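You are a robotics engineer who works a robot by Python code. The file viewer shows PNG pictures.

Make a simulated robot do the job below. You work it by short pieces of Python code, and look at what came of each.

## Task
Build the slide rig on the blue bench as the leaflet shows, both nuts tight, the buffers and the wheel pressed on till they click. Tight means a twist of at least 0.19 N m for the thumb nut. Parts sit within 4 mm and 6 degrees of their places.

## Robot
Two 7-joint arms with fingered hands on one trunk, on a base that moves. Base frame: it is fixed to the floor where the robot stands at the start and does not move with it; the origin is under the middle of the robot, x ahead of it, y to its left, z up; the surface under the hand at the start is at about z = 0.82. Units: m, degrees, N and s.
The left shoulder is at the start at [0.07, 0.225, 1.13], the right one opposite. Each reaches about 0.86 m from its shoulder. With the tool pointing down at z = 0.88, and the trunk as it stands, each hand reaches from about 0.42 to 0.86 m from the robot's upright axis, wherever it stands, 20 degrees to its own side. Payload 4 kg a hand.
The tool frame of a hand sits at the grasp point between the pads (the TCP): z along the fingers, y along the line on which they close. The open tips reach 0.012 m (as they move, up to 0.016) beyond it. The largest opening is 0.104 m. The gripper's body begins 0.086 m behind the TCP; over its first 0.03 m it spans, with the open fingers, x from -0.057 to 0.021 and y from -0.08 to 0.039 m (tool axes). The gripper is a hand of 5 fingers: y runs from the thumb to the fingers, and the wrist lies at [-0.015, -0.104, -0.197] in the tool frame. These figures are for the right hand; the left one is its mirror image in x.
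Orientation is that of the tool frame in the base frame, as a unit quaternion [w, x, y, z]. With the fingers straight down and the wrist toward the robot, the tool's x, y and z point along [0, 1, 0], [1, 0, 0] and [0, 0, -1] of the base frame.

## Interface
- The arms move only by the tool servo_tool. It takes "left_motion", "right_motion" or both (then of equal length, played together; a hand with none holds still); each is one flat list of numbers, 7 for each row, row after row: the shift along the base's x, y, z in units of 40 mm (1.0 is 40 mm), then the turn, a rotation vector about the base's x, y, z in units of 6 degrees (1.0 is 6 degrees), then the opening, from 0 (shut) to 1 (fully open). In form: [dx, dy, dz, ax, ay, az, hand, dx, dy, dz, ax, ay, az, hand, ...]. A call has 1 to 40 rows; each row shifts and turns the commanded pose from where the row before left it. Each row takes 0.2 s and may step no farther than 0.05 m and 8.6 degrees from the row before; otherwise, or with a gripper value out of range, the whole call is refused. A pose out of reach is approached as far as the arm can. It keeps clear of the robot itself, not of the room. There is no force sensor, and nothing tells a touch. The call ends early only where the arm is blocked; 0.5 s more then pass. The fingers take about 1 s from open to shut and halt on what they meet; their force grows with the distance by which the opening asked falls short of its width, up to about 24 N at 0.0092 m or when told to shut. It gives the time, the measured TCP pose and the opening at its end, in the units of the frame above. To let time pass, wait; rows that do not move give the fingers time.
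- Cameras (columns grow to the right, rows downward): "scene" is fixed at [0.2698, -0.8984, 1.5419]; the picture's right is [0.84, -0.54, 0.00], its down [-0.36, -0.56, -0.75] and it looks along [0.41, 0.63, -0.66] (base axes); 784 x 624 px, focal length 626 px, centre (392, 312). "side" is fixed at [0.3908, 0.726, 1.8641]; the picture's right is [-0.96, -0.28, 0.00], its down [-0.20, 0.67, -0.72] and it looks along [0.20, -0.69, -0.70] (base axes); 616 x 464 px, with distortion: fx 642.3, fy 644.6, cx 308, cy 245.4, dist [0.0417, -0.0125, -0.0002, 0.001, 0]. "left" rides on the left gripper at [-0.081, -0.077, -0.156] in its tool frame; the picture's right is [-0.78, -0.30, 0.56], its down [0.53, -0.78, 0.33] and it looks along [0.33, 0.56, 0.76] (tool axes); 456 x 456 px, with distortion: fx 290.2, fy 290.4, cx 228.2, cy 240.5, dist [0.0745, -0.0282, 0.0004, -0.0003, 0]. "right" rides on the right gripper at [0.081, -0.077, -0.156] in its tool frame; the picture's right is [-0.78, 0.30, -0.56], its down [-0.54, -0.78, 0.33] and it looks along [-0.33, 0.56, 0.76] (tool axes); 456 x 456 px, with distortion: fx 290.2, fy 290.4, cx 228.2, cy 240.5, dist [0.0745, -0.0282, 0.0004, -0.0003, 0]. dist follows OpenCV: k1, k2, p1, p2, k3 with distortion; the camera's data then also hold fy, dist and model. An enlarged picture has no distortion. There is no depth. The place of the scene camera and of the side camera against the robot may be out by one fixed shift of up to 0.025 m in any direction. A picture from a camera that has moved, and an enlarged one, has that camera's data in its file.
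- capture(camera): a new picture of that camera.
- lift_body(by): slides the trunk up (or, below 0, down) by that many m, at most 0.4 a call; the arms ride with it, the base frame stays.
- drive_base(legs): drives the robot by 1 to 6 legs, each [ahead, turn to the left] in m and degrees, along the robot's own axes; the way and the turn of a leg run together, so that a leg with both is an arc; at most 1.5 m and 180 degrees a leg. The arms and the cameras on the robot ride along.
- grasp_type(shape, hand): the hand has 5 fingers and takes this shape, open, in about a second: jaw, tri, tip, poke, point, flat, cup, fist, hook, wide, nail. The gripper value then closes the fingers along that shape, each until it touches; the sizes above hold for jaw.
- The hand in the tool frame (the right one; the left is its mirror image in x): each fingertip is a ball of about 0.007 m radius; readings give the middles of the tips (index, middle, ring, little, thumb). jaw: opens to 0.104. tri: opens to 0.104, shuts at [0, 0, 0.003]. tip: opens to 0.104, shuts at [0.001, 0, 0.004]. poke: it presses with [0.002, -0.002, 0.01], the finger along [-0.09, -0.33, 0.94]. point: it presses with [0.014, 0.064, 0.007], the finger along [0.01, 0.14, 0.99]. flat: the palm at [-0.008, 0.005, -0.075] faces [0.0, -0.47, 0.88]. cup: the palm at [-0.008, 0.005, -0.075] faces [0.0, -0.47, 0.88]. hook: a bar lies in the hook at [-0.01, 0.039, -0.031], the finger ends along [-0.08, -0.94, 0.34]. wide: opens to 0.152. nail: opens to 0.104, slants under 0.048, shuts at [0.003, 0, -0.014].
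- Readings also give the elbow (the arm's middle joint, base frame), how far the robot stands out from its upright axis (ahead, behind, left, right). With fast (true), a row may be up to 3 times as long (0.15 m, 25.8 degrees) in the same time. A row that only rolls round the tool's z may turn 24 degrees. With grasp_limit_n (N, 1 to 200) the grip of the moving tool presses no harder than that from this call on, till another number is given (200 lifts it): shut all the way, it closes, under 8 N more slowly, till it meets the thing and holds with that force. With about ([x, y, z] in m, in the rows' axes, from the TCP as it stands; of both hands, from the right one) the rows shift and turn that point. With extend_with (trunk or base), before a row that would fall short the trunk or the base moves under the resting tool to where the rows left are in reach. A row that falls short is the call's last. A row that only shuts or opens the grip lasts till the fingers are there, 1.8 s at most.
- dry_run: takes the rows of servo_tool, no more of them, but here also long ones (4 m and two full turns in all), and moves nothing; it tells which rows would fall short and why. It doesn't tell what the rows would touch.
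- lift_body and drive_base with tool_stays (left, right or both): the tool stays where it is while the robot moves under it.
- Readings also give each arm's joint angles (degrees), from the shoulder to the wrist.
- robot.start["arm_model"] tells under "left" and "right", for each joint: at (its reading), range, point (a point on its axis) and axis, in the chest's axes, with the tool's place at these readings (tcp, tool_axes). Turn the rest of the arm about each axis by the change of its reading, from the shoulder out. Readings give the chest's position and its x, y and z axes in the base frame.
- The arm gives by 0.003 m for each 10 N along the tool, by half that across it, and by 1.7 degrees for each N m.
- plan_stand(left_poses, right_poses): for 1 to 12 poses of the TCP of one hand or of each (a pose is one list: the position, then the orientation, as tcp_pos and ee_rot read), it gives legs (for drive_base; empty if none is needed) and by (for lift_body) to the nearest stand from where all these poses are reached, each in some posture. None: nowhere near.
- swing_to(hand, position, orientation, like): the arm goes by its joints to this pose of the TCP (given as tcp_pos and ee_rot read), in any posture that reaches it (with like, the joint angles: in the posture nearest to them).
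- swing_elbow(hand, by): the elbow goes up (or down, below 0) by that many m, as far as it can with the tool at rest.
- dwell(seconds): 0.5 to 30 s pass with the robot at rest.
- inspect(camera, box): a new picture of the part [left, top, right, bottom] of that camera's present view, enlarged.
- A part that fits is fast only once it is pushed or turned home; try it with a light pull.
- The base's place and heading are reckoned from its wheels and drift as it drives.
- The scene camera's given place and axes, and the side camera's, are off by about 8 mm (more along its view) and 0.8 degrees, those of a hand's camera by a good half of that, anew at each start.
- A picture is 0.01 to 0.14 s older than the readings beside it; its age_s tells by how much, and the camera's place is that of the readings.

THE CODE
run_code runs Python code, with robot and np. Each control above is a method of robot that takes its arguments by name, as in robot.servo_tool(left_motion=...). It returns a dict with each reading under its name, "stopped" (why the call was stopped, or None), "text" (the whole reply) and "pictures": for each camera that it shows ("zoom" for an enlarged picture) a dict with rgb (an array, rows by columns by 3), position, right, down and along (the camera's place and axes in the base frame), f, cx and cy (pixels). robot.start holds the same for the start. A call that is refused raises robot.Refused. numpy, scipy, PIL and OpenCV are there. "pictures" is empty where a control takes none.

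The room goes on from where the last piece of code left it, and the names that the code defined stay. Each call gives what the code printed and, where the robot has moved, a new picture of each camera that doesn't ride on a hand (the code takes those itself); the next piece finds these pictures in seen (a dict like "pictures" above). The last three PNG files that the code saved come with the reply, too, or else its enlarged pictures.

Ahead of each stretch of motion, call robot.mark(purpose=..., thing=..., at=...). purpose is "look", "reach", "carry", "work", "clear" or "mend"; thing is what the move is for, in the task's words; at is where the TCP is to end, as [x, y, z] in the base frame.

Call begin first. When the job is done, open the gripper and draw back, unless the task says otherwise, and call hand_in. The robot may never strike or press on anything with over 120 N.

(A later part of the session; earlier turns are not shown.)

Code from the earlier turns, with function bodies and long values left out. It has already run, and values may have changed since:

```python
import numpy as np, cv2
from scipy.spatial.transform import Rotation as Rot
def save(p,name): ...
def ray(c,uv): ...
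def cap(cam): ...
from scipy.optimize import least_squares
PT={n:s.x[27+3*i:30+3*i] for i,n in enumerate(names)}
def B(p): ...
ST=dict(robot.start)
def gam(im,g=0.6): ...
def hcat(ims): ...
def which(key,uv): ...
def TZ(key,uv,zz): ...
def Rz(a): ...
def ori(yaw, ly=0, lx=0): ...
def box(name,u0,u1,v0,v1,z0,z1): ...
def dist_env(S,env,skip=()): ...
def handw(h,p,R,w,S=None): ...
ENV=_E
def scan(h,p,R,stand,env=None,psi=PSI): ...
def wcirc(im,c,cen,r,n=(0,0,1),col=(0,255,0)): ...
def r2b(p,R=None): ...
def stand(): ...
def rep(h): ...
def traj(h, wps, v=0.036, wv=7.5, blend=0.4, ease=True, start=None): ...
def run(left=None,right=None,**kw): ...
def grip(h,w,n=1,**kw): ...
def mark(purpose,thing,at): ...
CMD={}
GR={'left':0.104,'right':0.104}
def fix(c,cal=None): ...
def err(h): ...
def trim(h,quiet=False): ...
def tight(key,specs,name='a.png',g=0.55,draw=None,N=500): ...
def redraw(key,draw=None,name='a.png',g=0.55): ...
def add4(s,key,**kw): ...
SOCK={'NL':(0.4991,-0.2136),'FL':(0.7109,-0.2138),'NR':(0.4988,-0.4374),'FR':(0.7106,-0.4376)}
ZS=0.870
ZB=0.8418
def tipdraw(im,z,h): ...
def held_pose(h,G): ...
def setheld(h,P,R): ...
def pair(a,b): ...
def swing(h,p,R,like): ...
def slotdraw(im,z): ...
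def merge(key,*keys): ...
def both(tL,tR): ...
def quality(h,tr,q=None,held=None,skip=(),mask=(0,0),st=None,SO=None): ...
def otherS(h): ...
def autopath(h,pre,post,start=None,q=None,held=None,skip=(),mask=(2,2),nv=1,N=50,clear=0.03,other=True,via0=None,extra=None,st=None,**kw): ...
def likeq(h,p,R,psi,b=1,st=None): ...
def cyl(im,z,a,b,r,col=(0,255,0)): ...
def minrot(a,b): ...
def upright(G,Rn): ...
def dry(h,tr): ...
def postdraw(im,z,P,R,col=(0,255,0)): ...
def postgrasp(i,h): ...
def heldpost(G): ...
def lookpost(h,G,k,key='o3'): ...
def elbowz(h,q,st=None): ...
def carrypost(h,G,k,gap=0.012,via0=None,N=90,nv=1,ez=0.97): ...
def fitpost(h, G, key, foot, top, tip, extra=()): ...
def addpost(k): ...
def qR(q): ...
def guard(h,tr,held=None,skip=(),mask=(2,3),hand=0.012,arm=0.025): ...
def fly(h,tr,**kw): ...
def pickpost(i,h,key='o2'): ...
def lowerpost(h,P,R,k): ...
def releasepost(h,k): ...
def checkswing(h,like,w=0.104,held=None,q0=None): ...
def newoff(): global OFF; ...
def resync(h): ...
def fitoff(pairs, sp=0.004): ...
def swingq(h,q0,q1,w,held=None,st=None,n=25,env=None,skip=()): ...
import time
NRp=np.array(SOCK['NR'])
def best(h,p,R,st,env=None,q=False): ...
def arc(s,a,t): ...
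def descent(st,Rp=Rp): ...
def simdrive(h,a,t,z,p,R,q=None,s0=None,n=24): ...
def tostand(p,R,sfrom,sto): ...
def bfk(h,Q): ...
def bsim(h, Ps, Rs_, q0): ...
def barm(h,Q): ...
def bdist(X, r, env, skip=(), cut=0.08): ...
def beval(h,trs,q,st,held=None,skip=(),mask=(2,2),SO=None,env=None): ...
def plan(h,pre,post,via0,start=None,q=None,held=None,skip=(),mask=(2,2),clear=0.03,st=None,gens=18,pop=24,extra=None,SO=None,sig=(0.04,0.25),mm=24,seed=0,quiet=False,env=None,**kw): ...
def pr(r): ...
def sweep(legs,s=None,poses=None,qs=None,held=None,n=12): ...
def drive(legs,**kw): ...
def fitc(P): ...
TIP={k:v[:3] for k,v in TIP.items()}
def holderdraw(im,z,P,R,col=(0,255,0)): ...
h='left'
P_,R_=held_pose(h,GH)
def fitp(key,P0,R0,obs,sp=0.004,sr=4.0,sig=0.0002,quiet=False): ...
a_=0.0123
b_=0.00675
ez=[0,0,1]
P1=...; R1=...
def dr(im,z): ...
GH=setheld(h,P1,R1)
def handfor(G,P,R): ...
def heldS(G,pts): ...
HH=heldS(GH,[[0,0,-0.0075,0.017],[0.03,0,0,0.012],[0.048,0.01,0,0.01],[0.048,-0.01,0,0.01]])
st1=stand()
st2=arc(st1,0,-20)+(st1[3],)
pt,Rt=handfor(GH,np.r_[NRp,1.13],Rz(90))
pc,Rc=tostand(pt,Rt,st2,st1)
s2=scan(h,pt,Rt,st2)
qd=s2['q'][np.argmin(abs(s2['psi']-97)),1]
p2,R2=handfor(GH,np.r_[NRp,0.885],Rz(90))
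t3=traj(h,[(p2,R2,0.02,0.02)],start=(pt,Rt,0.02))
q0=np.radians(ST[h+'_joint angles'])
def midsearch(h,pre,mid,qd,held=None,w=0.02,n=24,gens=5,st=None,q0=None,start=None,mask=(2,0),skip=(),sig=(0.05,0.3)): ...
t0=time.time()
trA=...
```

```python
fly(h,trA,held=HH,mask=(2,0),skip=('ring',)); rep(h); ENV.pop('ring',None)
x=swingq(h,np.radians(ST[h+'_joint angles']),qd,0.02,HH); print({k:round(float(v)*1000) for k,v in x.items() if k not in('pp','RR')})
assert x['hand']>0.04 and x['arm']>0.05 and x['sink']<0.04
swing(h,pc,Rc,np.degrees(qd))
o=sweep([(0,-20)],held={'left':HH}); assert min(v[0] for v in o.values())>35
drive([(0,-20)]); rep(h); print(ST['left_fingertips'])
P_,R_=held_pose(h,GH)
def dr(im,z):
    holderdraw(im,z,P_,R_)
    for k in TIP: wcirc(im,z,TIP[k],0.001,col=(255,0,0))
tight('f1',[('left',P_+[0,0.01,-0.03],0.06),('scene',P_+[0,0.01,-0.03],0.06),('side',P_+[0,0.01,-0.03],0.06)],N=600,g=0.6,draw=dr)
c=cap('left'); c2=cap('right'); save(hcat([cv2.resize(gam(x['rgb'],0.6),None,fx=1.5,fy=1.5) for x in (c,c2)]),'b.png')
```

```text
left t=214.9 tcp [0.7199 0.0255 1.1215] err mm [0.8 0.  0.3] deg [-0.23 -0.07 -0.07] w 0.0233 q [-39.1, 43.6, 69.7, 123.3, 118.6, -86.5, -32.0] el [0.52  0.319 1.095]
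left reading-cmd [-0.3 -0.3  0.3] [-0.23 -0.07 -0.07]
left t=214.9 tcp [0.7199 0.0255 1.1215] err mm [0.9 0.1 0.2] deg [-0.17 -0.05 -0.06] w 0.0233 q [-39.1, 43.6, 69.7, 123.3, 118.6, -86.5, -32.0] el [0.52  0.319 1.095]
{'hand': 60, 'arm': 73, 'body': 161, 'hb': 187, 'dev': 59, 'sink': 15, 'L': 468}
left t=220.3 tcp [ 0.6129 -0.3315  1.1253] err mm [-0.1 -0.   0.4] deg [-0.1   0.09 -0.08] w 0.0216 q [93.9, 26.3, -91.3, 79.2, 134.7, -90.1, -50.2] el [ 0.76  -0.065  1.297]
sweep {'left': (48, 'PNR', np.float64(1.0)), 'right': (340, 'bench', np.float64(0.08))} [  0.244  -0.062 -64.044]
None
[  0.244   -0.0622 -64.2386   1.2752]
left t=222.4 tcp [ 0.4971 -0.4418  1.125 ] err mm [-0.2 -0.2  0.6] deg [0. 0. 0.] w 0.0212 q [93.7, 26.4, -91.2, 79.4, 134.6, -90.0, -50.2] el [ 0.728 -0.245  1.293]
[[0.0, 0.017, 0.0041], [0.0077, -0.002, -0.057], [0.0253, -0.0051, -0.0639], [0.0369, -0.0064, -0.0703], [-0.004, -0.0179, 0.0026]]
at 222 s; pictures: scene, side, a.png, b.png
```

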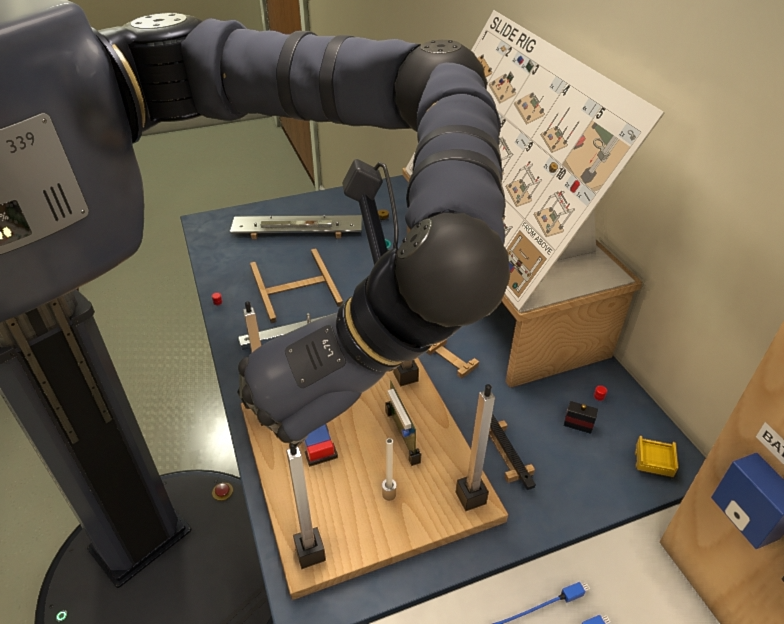

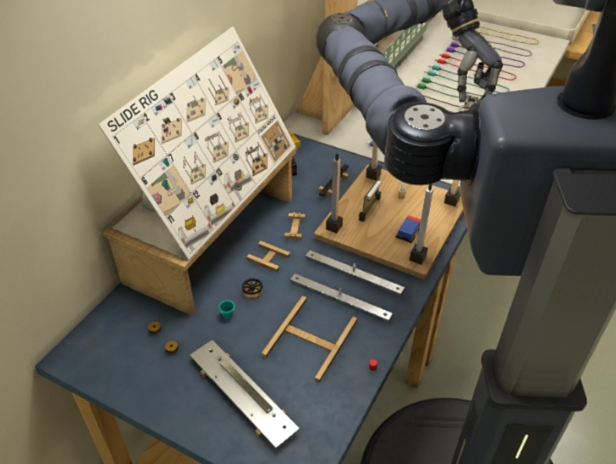

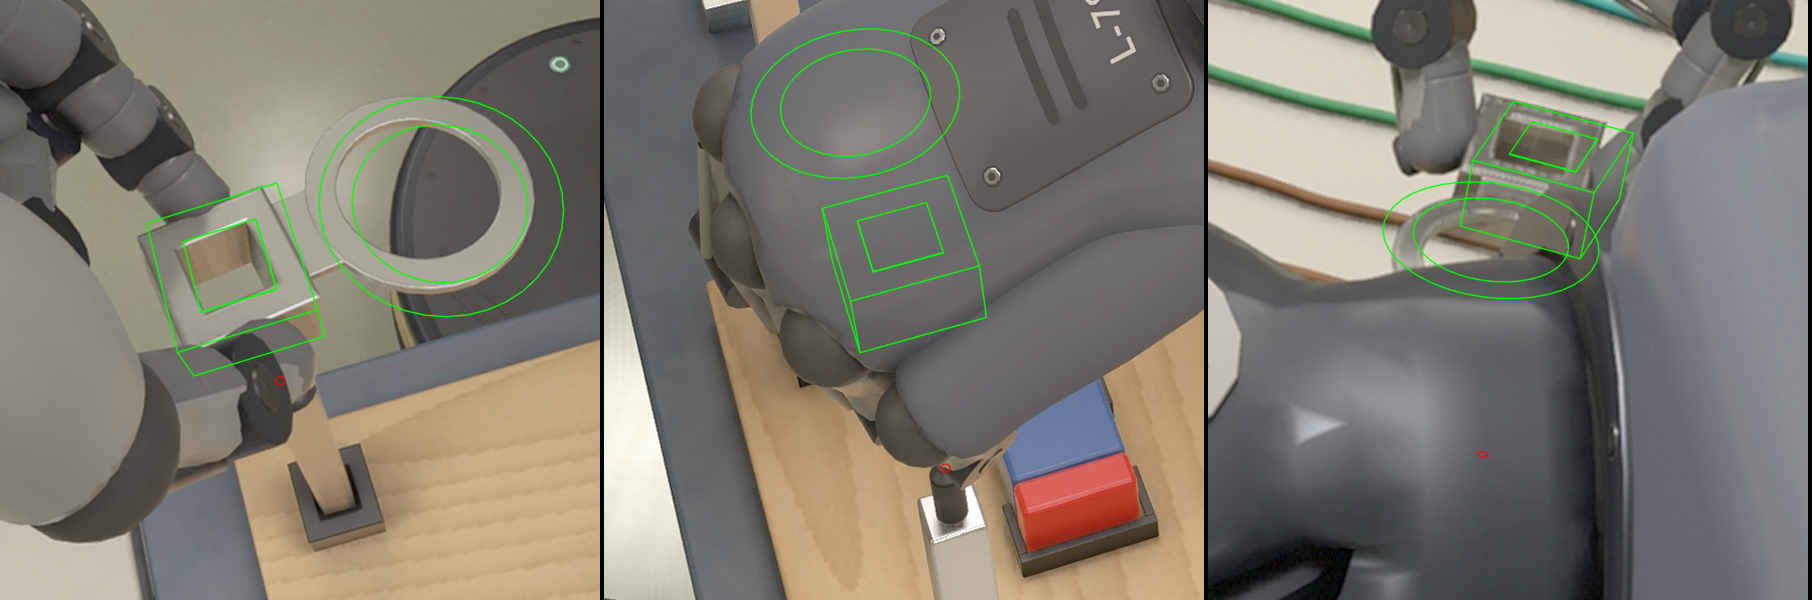

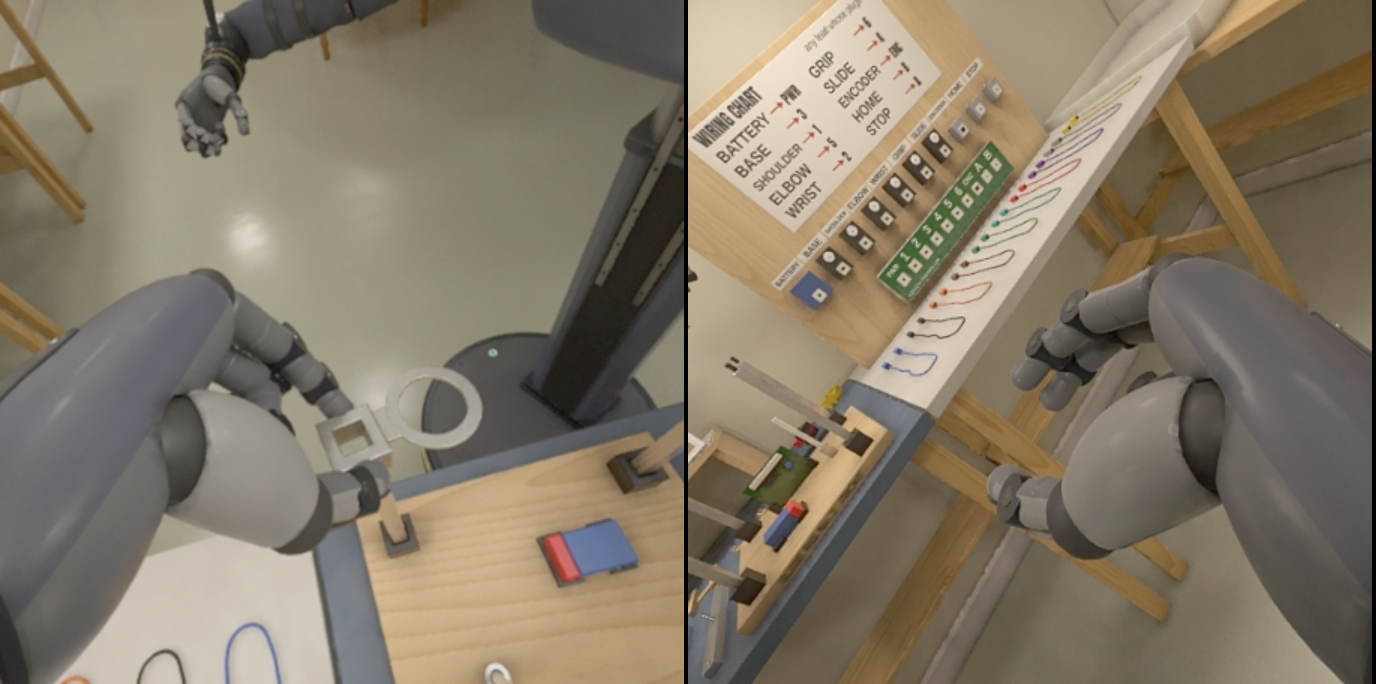

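```python
def dr(im,z):
    for k in SOCK:
        for c in ['nl','fl','fr','nr']:
            if 'c%s_%s'%(k,c) in PT: wcirc(im,z,B(PT['c%s_%s'%(k,c)]),0.0005,col=(255,0,0))
    for k in TIP: wcirc(im,z,TIP[k],0.001,col=(255,0,0))
    wcirc(im,z,B(PT['wsock']),0.001)
print([k for k in PT])
tight('f2',[('left',np.r_[SOCK['NR'],ZS],0.03),('left',np.r_[SOCK['NL'],ZS],0.03),('right',TIP['NR'],0.03),('right',np.r_[SOCK['NL'],ZS],0.03)],N=450,g=0.5,draw=dr,name='b.png')
tight('f1',[('left',P_+[0,0.016,-0.005],0.045),('side',P_+[0,0.01,-0.005],0.035)],N=800,g=0.7)
```

```text
['b_fl', 'b_fr', 'b_nl', 'b_nr', 'bar1_hf', 'bar2_hf', 'cFL_fl', 'cFL_fr', 'cFL_nl', 'cFL_nr', 'cFR_fl', 'cFR_fr', 'cFR_nl', 'cFR_nr', 'cNL_fl', 'cNL_fr', 'cNL_nl', 'cNL_nr', 'cNR_fl', 'cNR_fr', 'cNR_nl', 'cNR_nr', 'cup', 'deck_fl', 'deck_fr', 'deck_hf', 'deck_hn', 'deck_nl', 'deck_nr', 'nutA', 'nutB', 'pcb_fl', 'pcb_fr', 'pcb_nl', 'pcb_nr', 'rack_l', 'rack_r', 'shaft', 'wheel', 'wsock']
at 222 s; pictures: b.png, a.png
```

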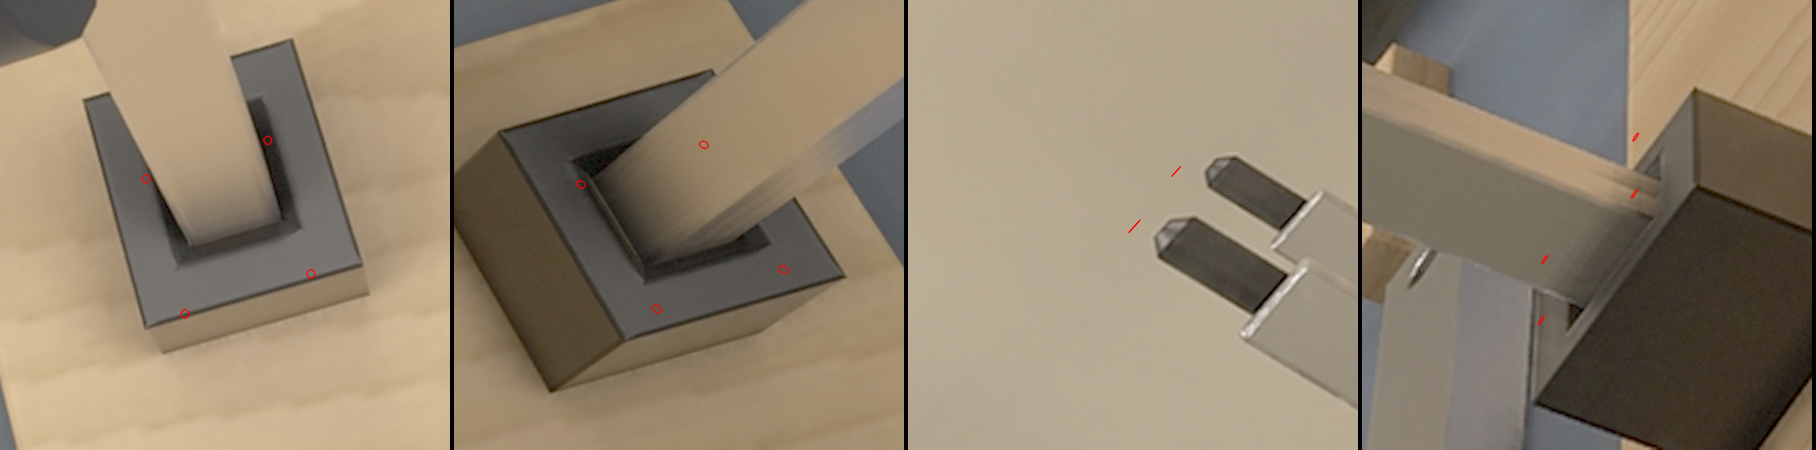

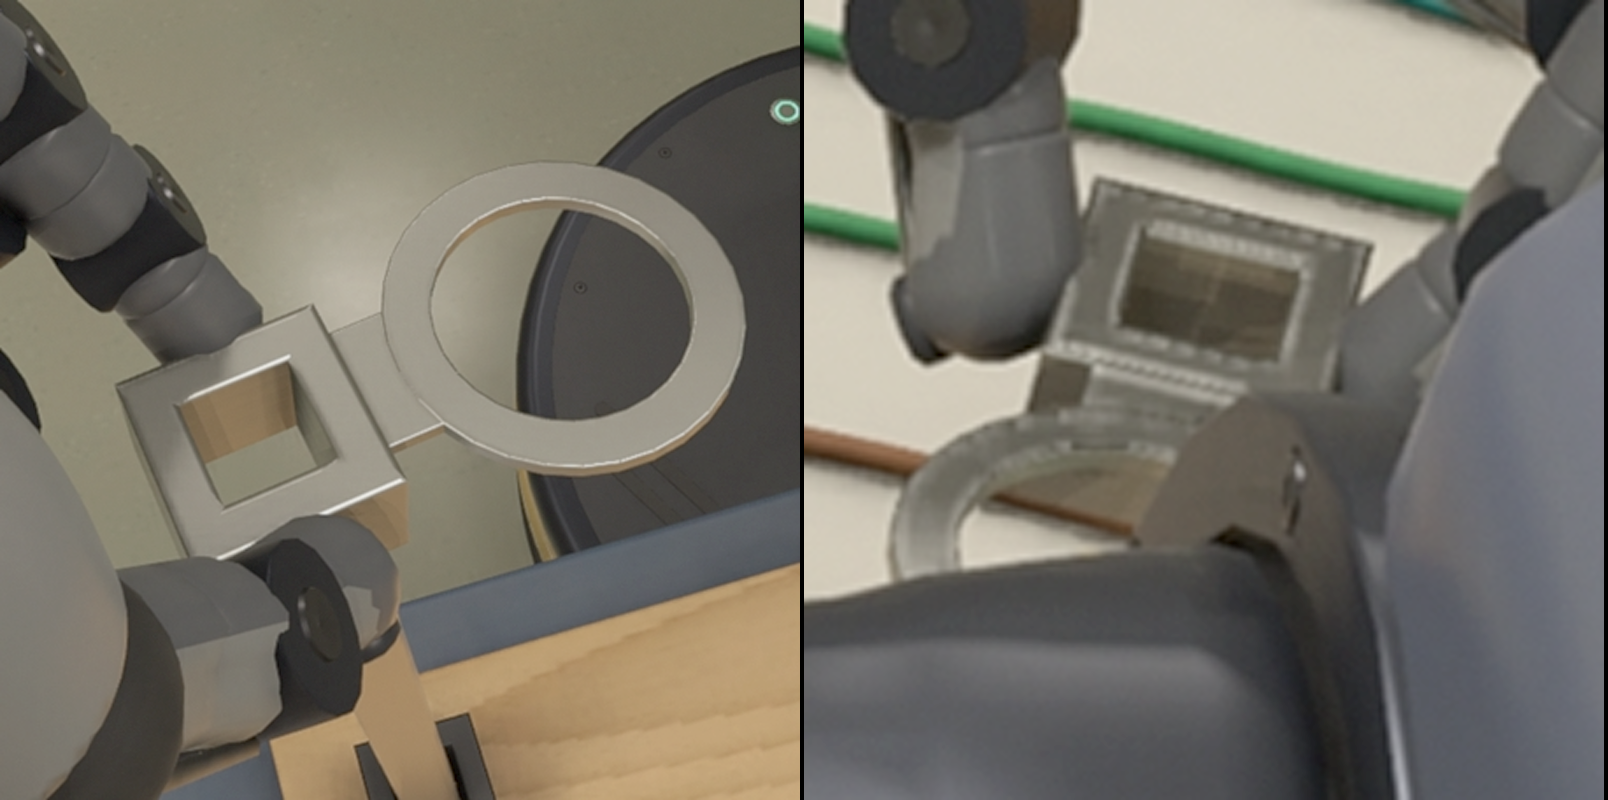

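```python
C=lambda k:B(PT[k])
fitoff([('f2',(178,268),C('cNR_fr')),('f2',(302,228),C('cNR_fl')),('f2',(262,98),C('cNR_nl')),('f2',(644,281),C('cNL_fr')),('f2',(770,244),C('cNL_fl')),('f2',(568,160),C('cNL_nr')),('f2',(1159,230),TIP['NR']),('f2',(1208,166),TIP['FR'])])
P_,R_=held_pose(h,GH); print(P_)
obsL=[('p',[-a_,a_,0],(116,385)),('p',[a_,a_,0],(311,304)),('p',[a_,-a_,0],(405,481)),('p',[-b_,b_,0],(177,404)),('p',[b_,b_,0],(289,358)),('p',[b_,-b_,0],(338,460)),('p',[-b_,-b_,0],(225,508)),
 ('c',[0.038,0,0],ez,0.0205,(383,305),(745,320),(550,161),(580,468)),('c',[0.038,0,0],ez,0.0147,(430,305),(693,318),(552,197),(570,421))]
P1,R1=fitp('f1',P_,R_,obsL,sp=0.003,sr=20)
P1,R1=fitp('f1',P_,R_,obsL+[('p',[-a_,-a_,0],(1097,180)),('p',[-a_,a_,0],(1373,245)),('p',[a_,-a_,0],(1044,352)),('c',[0.038,0,0],ez,0.0205,(891,540),(950,445))],sp=0.003,sr=20)
def dr(im,z): holderdraw(im,z,P1,R1)
redraw('f1',dr,g=0.7); print(R1.round(3))
```

```text
drift mm [ 0.5 -3.4] deg 0.7 res [0.9 0.7 0.8 0.6 0.5 0.2 3.  3.4] (np.float64(0.24522215562436922), np.float64(-0.06540638707649173), np.float64(-63.53728454071046), np.float64(1.2752))
[ 0.5032 -0.4375  1.1294]
fit [ 0.5025 -0.4381  1.1275] d mm [-0.6 -0.6 -2. ] deg [-7.  -4.1  9.3] sd [0.3 0.1 0.7] [0.7 0.6 0.3] 
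  res [-0.1 -0.  -0.   0.   0.1  0.1  0.1  0.1  0.1  0.2  0.1  0.1  0.1 -0.2 -0.1 -0.1  0.1 -0.  -0.1 -0.  -0.  -0.2 -0.1 -0.2 -0.1  0.2  0.1  0.2  0.1]
fit [ 0.502  -0.4382  1.1272] d mm [-1.1 -0.7 -2.2] deg [-6.8 -5.1  9. ] sd [0.1 0.1 0.1] [0.3 0.4 0.2] 
  res [-0.4  0.  -0.  -0.1  0.1  0.  -0.3  0.  -0.1 -0.2  0.1  0.  -0.1 -0.2 -0.1 -0.5 -0.  -0.1 -0.6 -0.1 -0.1 -0.4  0.1 -0.1  0.2  0.   0.2  0.2  0.3  0.4  0.3 -0.5  0.3  0.5 -0.4  0.4  0.4 -0.5 -0.8
 -0.1]
[[-0.159 -0.983 -0.096]
 [ 0.979 -0.169  0.112]
 [-0.126 -0.076  0.989]]
at 222 s; pictures: a.png
```

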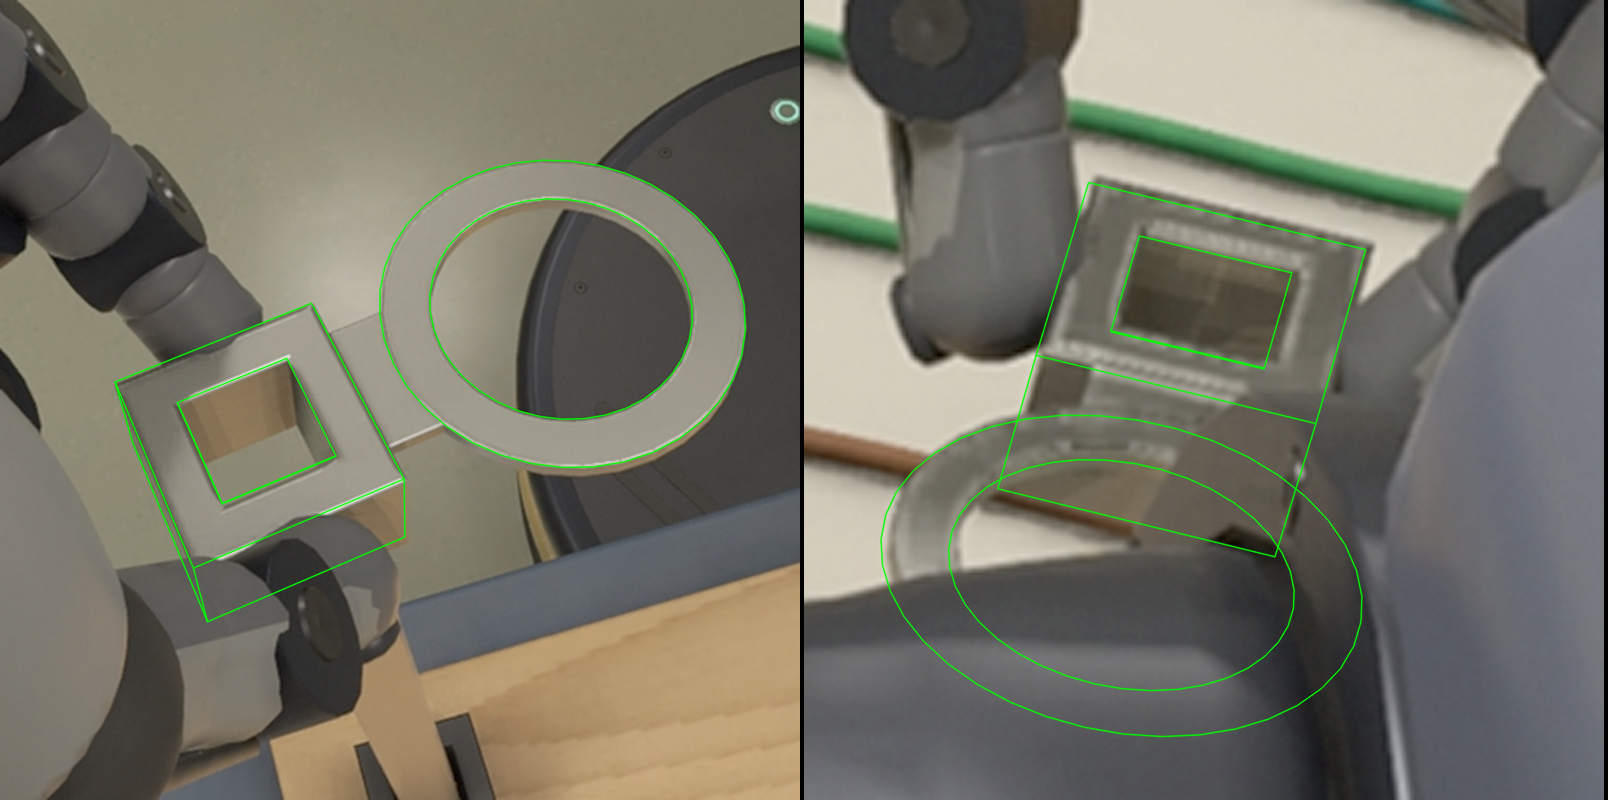

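```python
GH=setheld(h,P1,R1); T_=TIP['NR'][:2]
pa,Ra=handfor(GH,np.r_[T_,1.085],Rz(90)); pb,_=handfor(GH,np.r_[T_,1.0615],Rz(90)); pe,_=handfor(GH,np.r_[T_,0.885],Rz(90))
tr=traj(h,[(pa,Ra,None,0.02),(pb,Ra,None,0.008)])
full=tr+traj(h,[(pe,Ra,None,0.02)],start=tr[-1]); q0=np.radians(ST[h+'_joint angles'])
pr(beval(h,[full],q0,stand(),skip=('sockNR',),mask=(0,0))[0]); print(Ra.round(2))
S=handw(h,pe,Ra,0.022); print(dist_env(S[S[:,2]>0.895],ENV),dist_env(S,ENV))
dry(h,full); run(left=tr); trim(h); rep(h); print(ST['left_fingertips'])
P_,R_=held_pose(h,GH)
def dr(im,z): holderdraw(im,z,P_,R_); wcirc(im,z,TIP['NR'],0.001,col=(255,0,0))
tight('f1',[('left',P_+[0,0.016,-0.005],0.045)],N=900,g=0.7); redraw('f1',dr,name='b.png',g=0.7)
```

```text
{'m': 17, 'mend': 23, 'hand': 3, 'arm': 49, 'body': 80, 'other': 1000, 'travel': 134, 'jump': 4, 'n': 20, 'e': 0} [ 70.  11. -99.  49. 127. -92. -79.]
[[-0.1  -0.99  0.  ]
 [-0.85  0.09  0.52]
 [-0.51  0.05 -0.86]]
(np.float64(0.01127575055154293), 'PNR', np.int64(41)) (np.float64(0.0022048244416387483), 'sockNR', np.int64(45))
left t=224.5 tcp [ 0.4987 -0.4402  1.0594] err mm [-0.4  0.3  1.2] deg [ 0.13 -0.22 -0.07] w 0.0217 q [85.0, 19.0, -93.2, 67.4, 134.7, -97.9, -62.3] el [ 0.694 -0.271  1.252]
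left reading-cmd [ 0.  -0.1  0.7] [ 0.13 -0.22 -0.07]
left t=224.5 tcp [ 0.4987 -0.4402  1.0594] err mm [-0.4  0.4  0.9] deg [ 0.07 -0.11 -0.04] w 0.0217 q [85.0, 19.0, -93.2, 67.4, 134.7, -97.9, -62.3] el [ 0.694 -0.271  1.252]
[[-0.0015, 0.0168, 0.0038], [0.0079, -0.0043, -0.0558], [0.0253, -0.0048, -0.0628], [0.0366, -0.007, -0.0693], [-0.0034, -0.0165, 0.0031]]
at 224 s; pictures: scene, side, a.png, b.png
```

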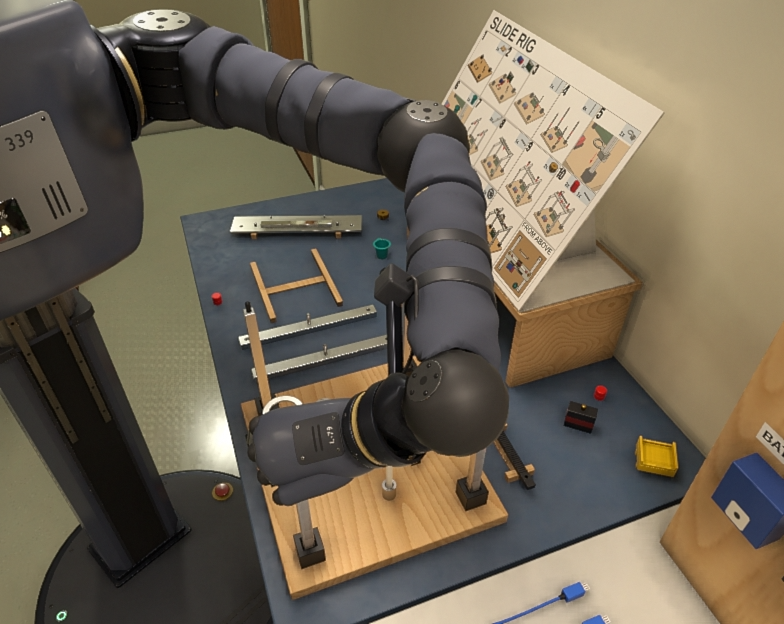

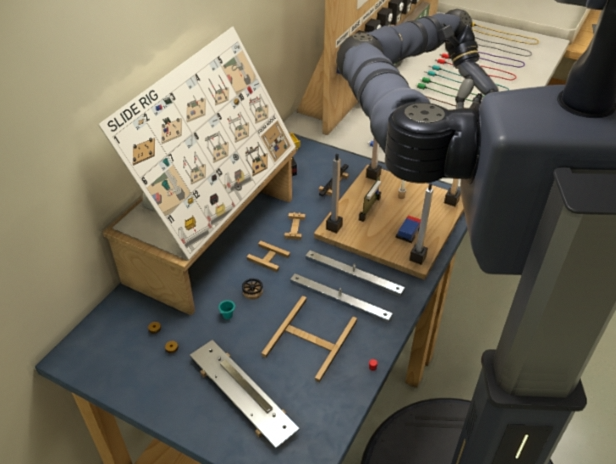

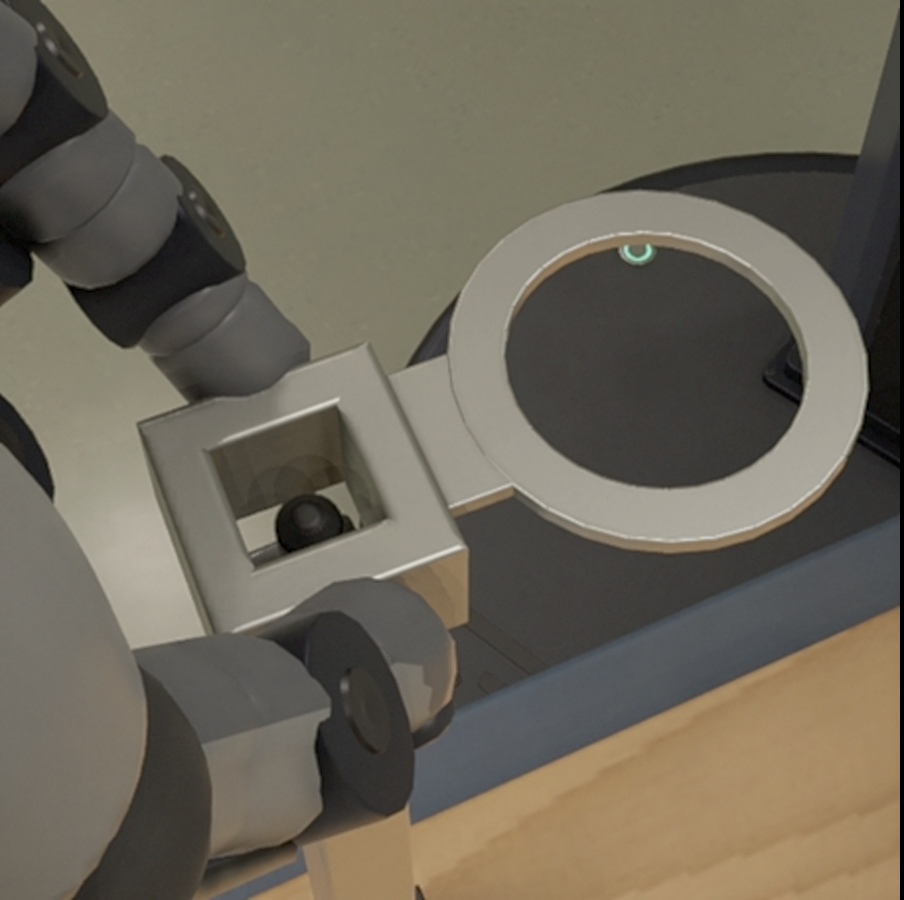

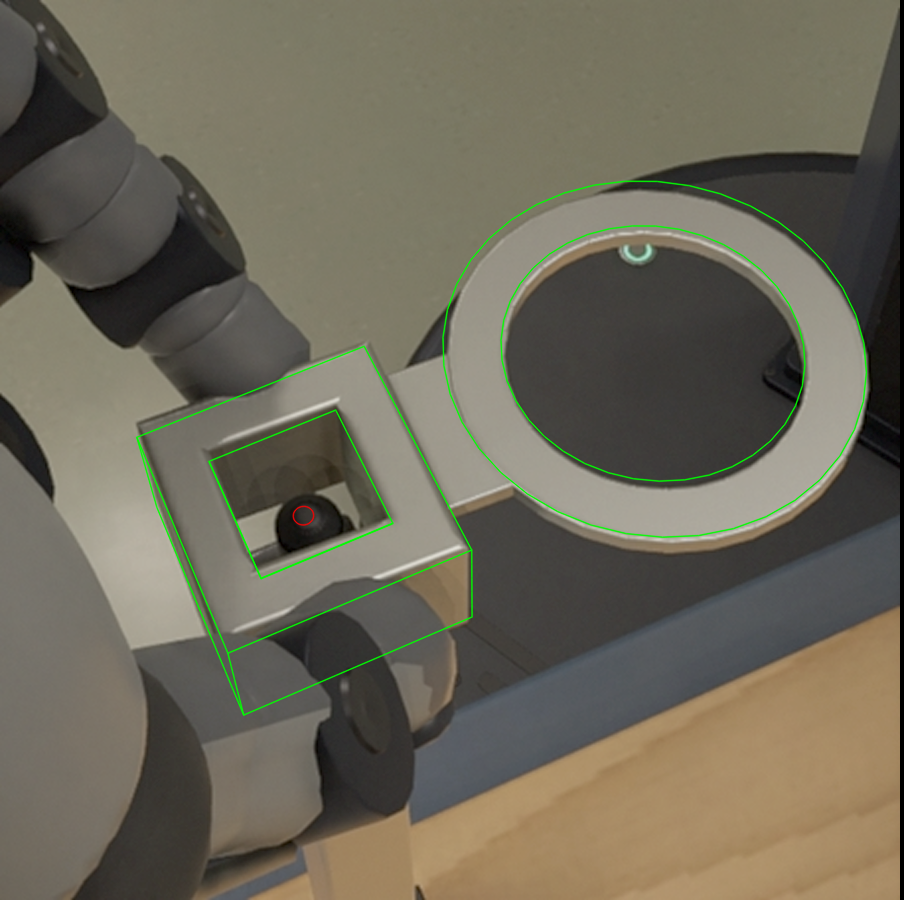

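```python
obsL=[('p',[-a_,a_,0],(137,425)),('p',[a_,a_,0],(367,342)),('p',[a_,-a_,0],(468,547)),('p',[-b_,b_,0],(208,450)),('p',[b_,b_,0],(338,401)),('p',[b_,-b_,0],(388,518)),('p',[-b_,-b_,0],(254,571)),('p',[a_,-a_,-0.015],(468,622)),
 ('c',[0.038,0,0],ez,0.0205,(448,355),(868,385),(640,191),(675,541)),('c',[0.038,0,0],ez,0.0147,(505,355),(804,370),(640,232),(665,488))]
P1,R1=fitp('f1',P_,R_,obsL,sp=0.0015,sr=5)
tp=TZ('f1',(307,514),1.0568); print(tp,TIP['NR'],P1+R1@[0,0,-0.015])
GH=setheld(h,P1,R1)
pa,Ra=handfor(GH,np.r_[tp[:2],P1[2]-0.001],Rz(90)); pb,_=handfor(GH,np.r_[tp[:2],1.035],Rz(90))
tr=[(pa,Ra,GR[h])]+traj(h,[(pb,Ra,None,0.005)],start=(pa,Ra,GR[h])); dry(h,tr); run(left=tr); err(h); print(ST['left_fingertips'])
P_,R_=held_pose(h,GH)
def dr(im,z): holderdraw(im,z,P_,R_); postdraw(im,z,np.r_[NRp,ZB],np.eye(3),(255,0,0))
tight('f1',[('left',P_+[0,0.016,-0.005],0.045)],N=800,g=0.7,draw=dr)
```

```text
fit [ 0.4983 -0.4373  1.0625] d mm [-0.4  0.   0.7] deg [-1.3 -0.8 -1.8] sd [0.3 0.1 0.6] [0.6 0.5 0.3] 
  res [-0.1 -0.  -0.   0.1 -0.   0.   0.1 -0.1 -0.   0.1 -0.1 -0.   0.3 -0.3 -0.1  0.1  0.1  0.1 -0.2  0.2  0.1 -0.4 -0.  -0.1 -0.1 -0.  -0.1 -0.   0.  -0.3  0.2  0.2]
[ 0.4988 -0.4369  1.0568] [ 0.4987 -0.4373  1.0568] [ 0.4985 -0.4377  1.0475]
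left t=226.8 tcp [ 0.4991 -0.4411  1.0301] err mm [-0.5 -1.1 -0.8] deg [-0.29 -0.    0.23] w 0.0231 q [81.6, 19.0, -93.1, 65.5, 133.5, -96.4, -63.4] el [ 0.698 -0.268  1.233]
left reading-cmd (bench axes) [[-0.5, -1.1, -0.8], [0.8, -1.7, -0.2], [0.8, -1.3, -0.1]] mean [ 0.4 -1.4 -0.4]
[[-0.0004, 0.0196, 0.0033], [0.009, -0.004, -0.0509], [0.0249, -0.0068, -0.058], [0.0362, -0.0082, -0.0639], [-0.0011, -0.0191, 0.0031]]
at 227 s; pictures: scene, side, a.png
```

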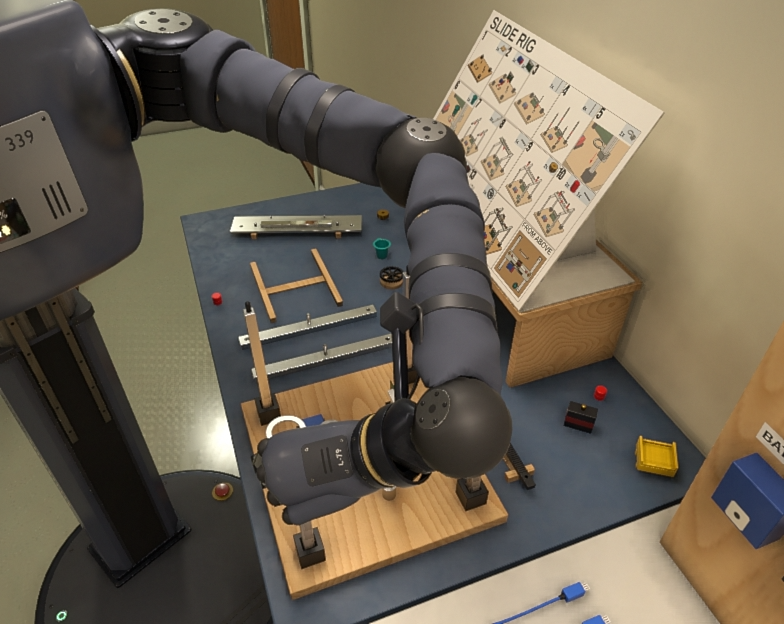

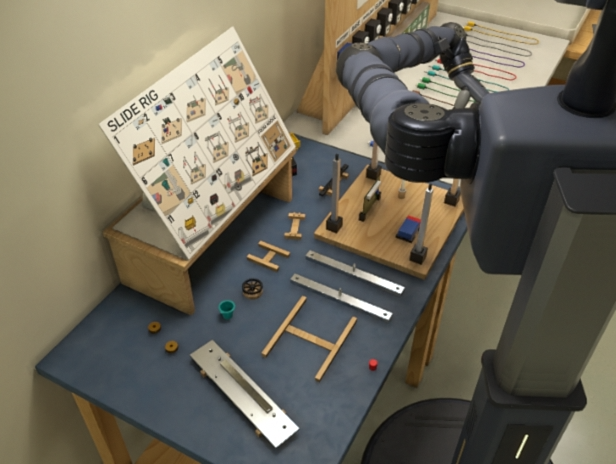

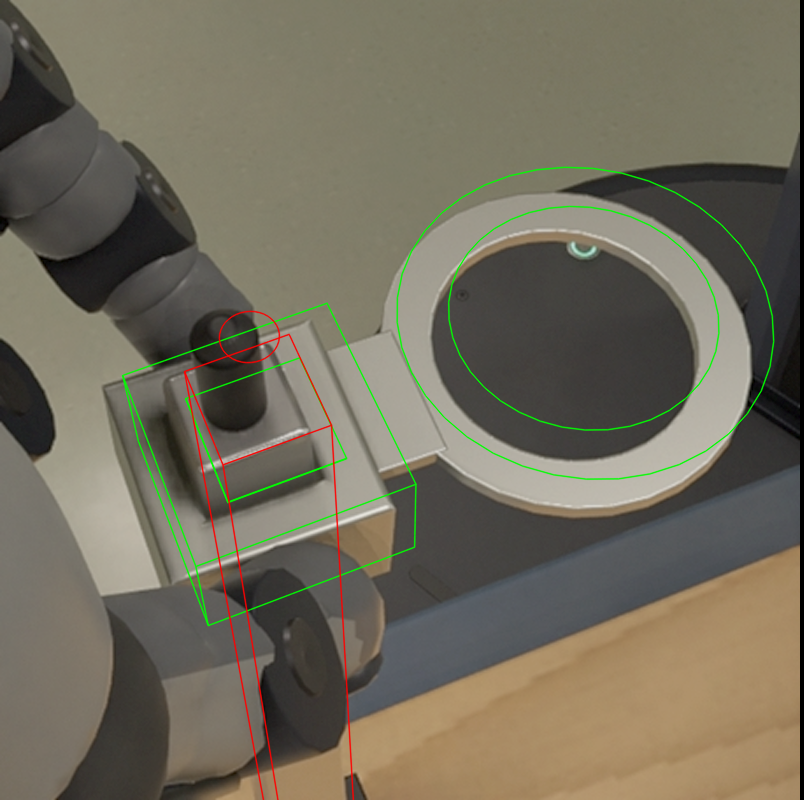

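```python
p,R=r2b(*CMD[h]); d=np.array([-0.0006,0.0016,0]); mark('carry','ring holder',p+d+[0,0,0.885-1.035])
tr=traj(h,[(p+d+[0,0,-0.012],R,None,0.012),(p+d+[0,0,0.895-1.035],R,None,0.016),(p+d+[0,0,0.8865-1.035],R,None,0.006)]); dry(h,tr); run(left=tr); err(h); print(ST['left_fingertips'])
P_,R_=np.r_[NRp,0.885],Rz(90)
def dr(im,z): holderdraw(im,z,P_,R_)
tight('f1',[('left',P_+[0,0.016,-0.005],0.045),('scene',P_+[0,0.01,-0.01],0.05)],N=700,g=0.7,draw=dr)
```

```text
left t=229.9 tcp [ 0.4991 -0.4392  0.8829] err mm [ 0.  -0.7  0.5] deg [-0.29 -0.    0.23] w 0.0207 q [68.7, 11.2, -97.6, 47.9, 126.9, -92.1, -78.4] el [ 0.652 -0.28   1.157]
left reading-cmd (bench axes) [[0.0, -0.7, 0.5], [-0.2, -1.0, 0.3], [0.1, -0.4, -1.0]] mean [-0.  -0.7 -0.1]
[[-0.0004, 0.0161, 0.0046], [0.0074, -0.0025, -0.0569], [0.0258, -0.0055, -0.0653], [0.037, -0.0064, -0.0697], [-0.0031, -0.0184, 0.0037]]
at 230 s; pictures: scene, side, a.png
```

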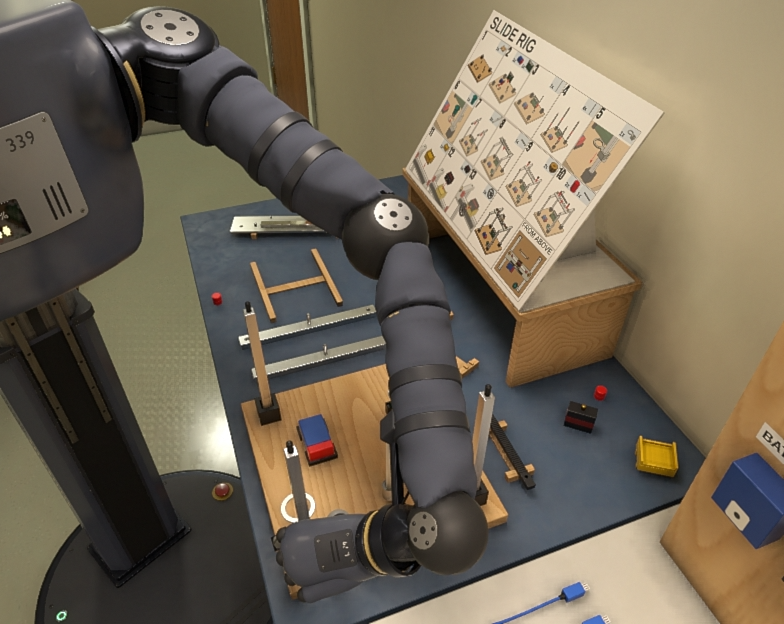

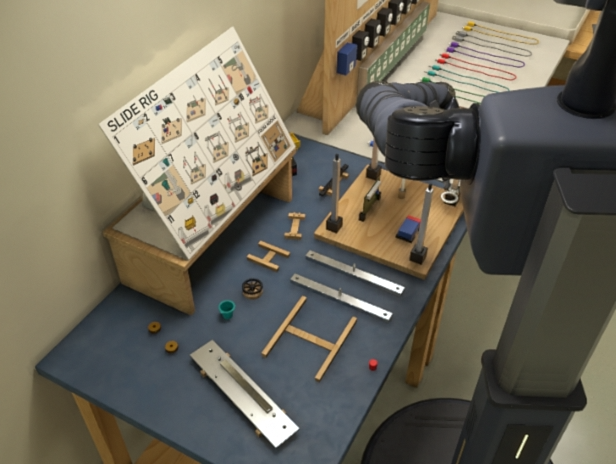

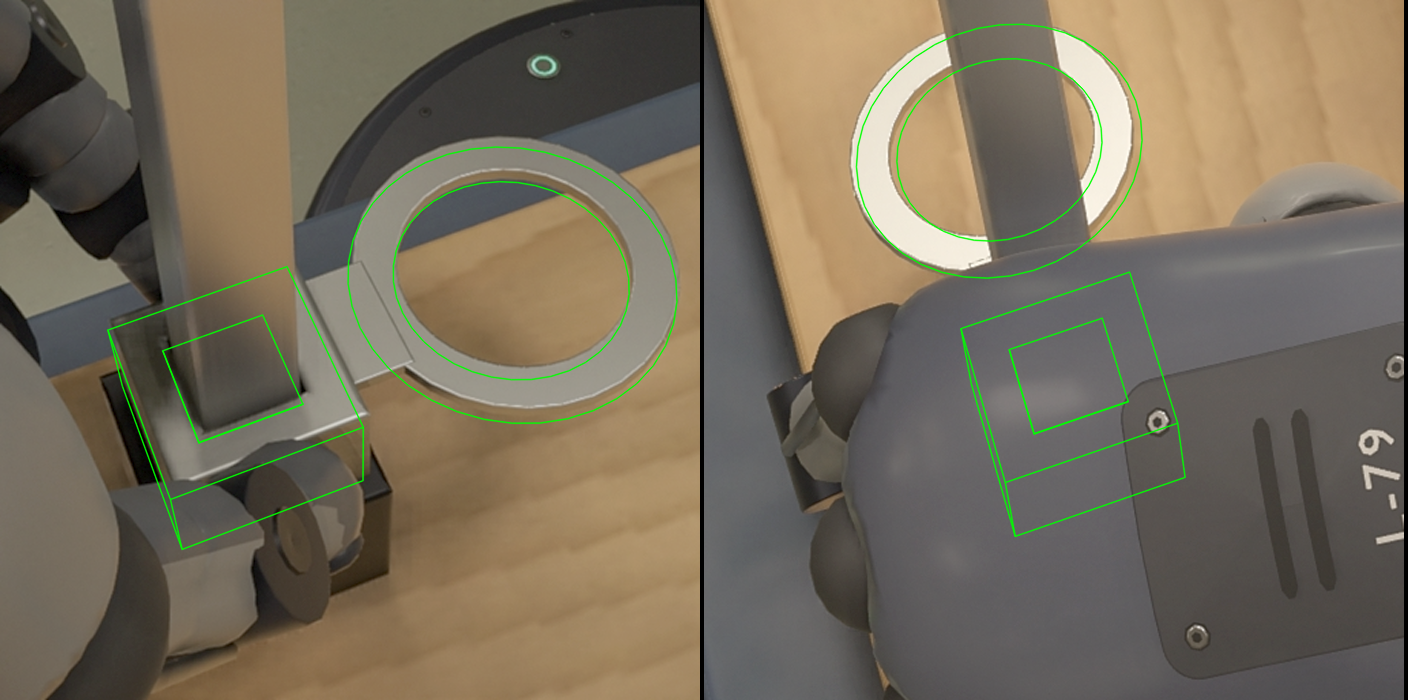

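```python
p,R=r2b(*CMD[h]); mark('clear','ring holder',p+[0,-0.05,0.03])
grip(h,0.04); rep(h); print(ST['left_fingertips'])
box('ringR',0.478,0.52,-0.45,-0.378,0.87,0.886)
def dr(im,z): holderdraw(im,z,np.r_[NRp,0.885],Rz(90)); postdraw(im,z,np.r_[NRp,ZB],np.eye(3),(255,0,0))
tight('f1',[('left',np.r_[NRp,0.885]+[0,0.016,-0.005],0.045),('scene',np.r_[NRp,0.885]+[0,0.03,0],0.035),('scene',TIP['NR'],0.025)],N=500,g=0.7,draw=dr)
tk={'cuppick':[([0.794,0.116,0.855],ori(-125,12))],
'cupplace':[([0.4988,-0.3993,0.895],ori(-35,12))],
'barpick':[([0.606,-0.037,0.835],ori(-90)),([0.612,-0.117,0.835],ori(-90))],
'barL':[([0.605,-0.214,1.075],ori(-90))],'barR':[([0.605,-0.4375,1.075],ori(-90))],
'deckpick':[([0.663,0.264,0.84],ori(-109))],
'deckplace':[([0.605,-0.326,1.085],ori(0))],
'nutpick':[([0.8435,0.2435,0.835],ori(-30)),([0.904,0.221,0.835],ori(-10))],
'buf1':[([0.471,0.088,0.835],ori(-60))]}
print(list(tk)); out=[]
for u in [0.10,0.15,0.2]:
  for v in [0.15,0.08,0.0]:
    for hd in [-25,-35,-45,-55]:
      for z in [1.275,1.35]:
        row=[min(best('left',p,R,(u,v,hd,z)) for p,R in ps) for ps in tk.values()]; out.append((min(row),(u,v,hd,z),np.round(row,1)))
for o in sorted(out,key=lambda o:-o[0])[:14]: print(o[1],o[2])
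```

```text
left t=231.4 tcp [ 0.4991 -0.4393  0.8818] err mm [ 0.1 -0.8 -0.6] deg [-0.29 -0.    0.23] w 0.0398 q [68.6, 11.3, -97.6, 48.0, 126.9, -92.0, -78.4] el [ 0.655 -0.284  1.151]
left t=231.4 tcp [ 0.4991 -0.4393  0.8818] err mm [ 0.1 -0.8 -0.6] deg [-0.29 -0.    0.23] w 0.0398 q [68.6, 11.3, -97.6, 48.0, 126.9, -92.0, -78.4] el [ 0.655 -0.284  1.151]
[[-0.0003, 0.0273, 0.0042], [0.009, -0.0043, -0.0484], [0.0247, -0.0061, -0.0566], [0.036, -0.0072, -0.0626], [0.0003, -0.0274, 0.0023]]
['cuppick', 'cupplace', 'barpick', 'barL', 'barR', 'deckpick', 'deckplace', 'nutpick', 'buf1']
(0.15, 0.08, -35, 1.275) [-0.3  0.4  1.4  1.7  0.4  1.5  0.7  1.5  0.2]
(0.15, 0.08, -45, 1.275) [-0.3  0.7  1.2  1.3  1.3  1.9  1.1  1.5  0.1]
(0.15, 0.08, -45, 1.35) [-0.3  0.7  1.6  1.4  1.2  2.4  1.1  1.5  0.7]
(0.15, 0.0, -35, 1.275) [-0.3  0.7  1.2  1.2  1.2  2.1  1.1  1.5  0.2]
(0.15, 0.0, -35, 1.35) [-0.3  0.7  1.7  1.3  1.2  2.6  1.1  1.5  0.8]
(0.2, 0.0, -25, 1.275) [-0.3  0.3  1.1  1.2  0.6  2.   0.6  1.5  0.1]
(0.2, 0.0, -25, 1.35) [-0.3  0.4  1.6  1.3  0.6  2.4  0.6  1.5  0.7]
(0.1, 0.08, -45, 1.275) [-0.3  0.7  1.5  1.7  1.2  2.1  1.2  1.5  0.3]
(0.2, 0.08, -35, 1.275) [-0.3  0.3  1.1  1.4  0.5  1.6  0.5  1.5  0.1]
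(0.2, 0.08, -35, 1.35) [-0.3  0.3  1.6  1.5  0.5  2.   0.5  1.5  0.7]
(0.15, 0.0, -25, 1.275) [-0.3  0.4  1.5  1.6  0.6  2.3  0.7  1.5  0.3]
(0.1, 0.0, -45, 1.275) [-0.3  0.7  1.3  1.2  1.9  2.   1.1  1.5  0.4]
(0.15, 0.0, -45, 1.275) [-0.3  0.7  1.   0.8  1.9  1.8  1.1  1.5  0.2]
(0.15, 0.0, -45, 1.35) [-0.3  0.7  1.5  0.9  1.9  1.2  1.1  1.5  0.8]
at 231 s; pictures: scene, side, a.png
```

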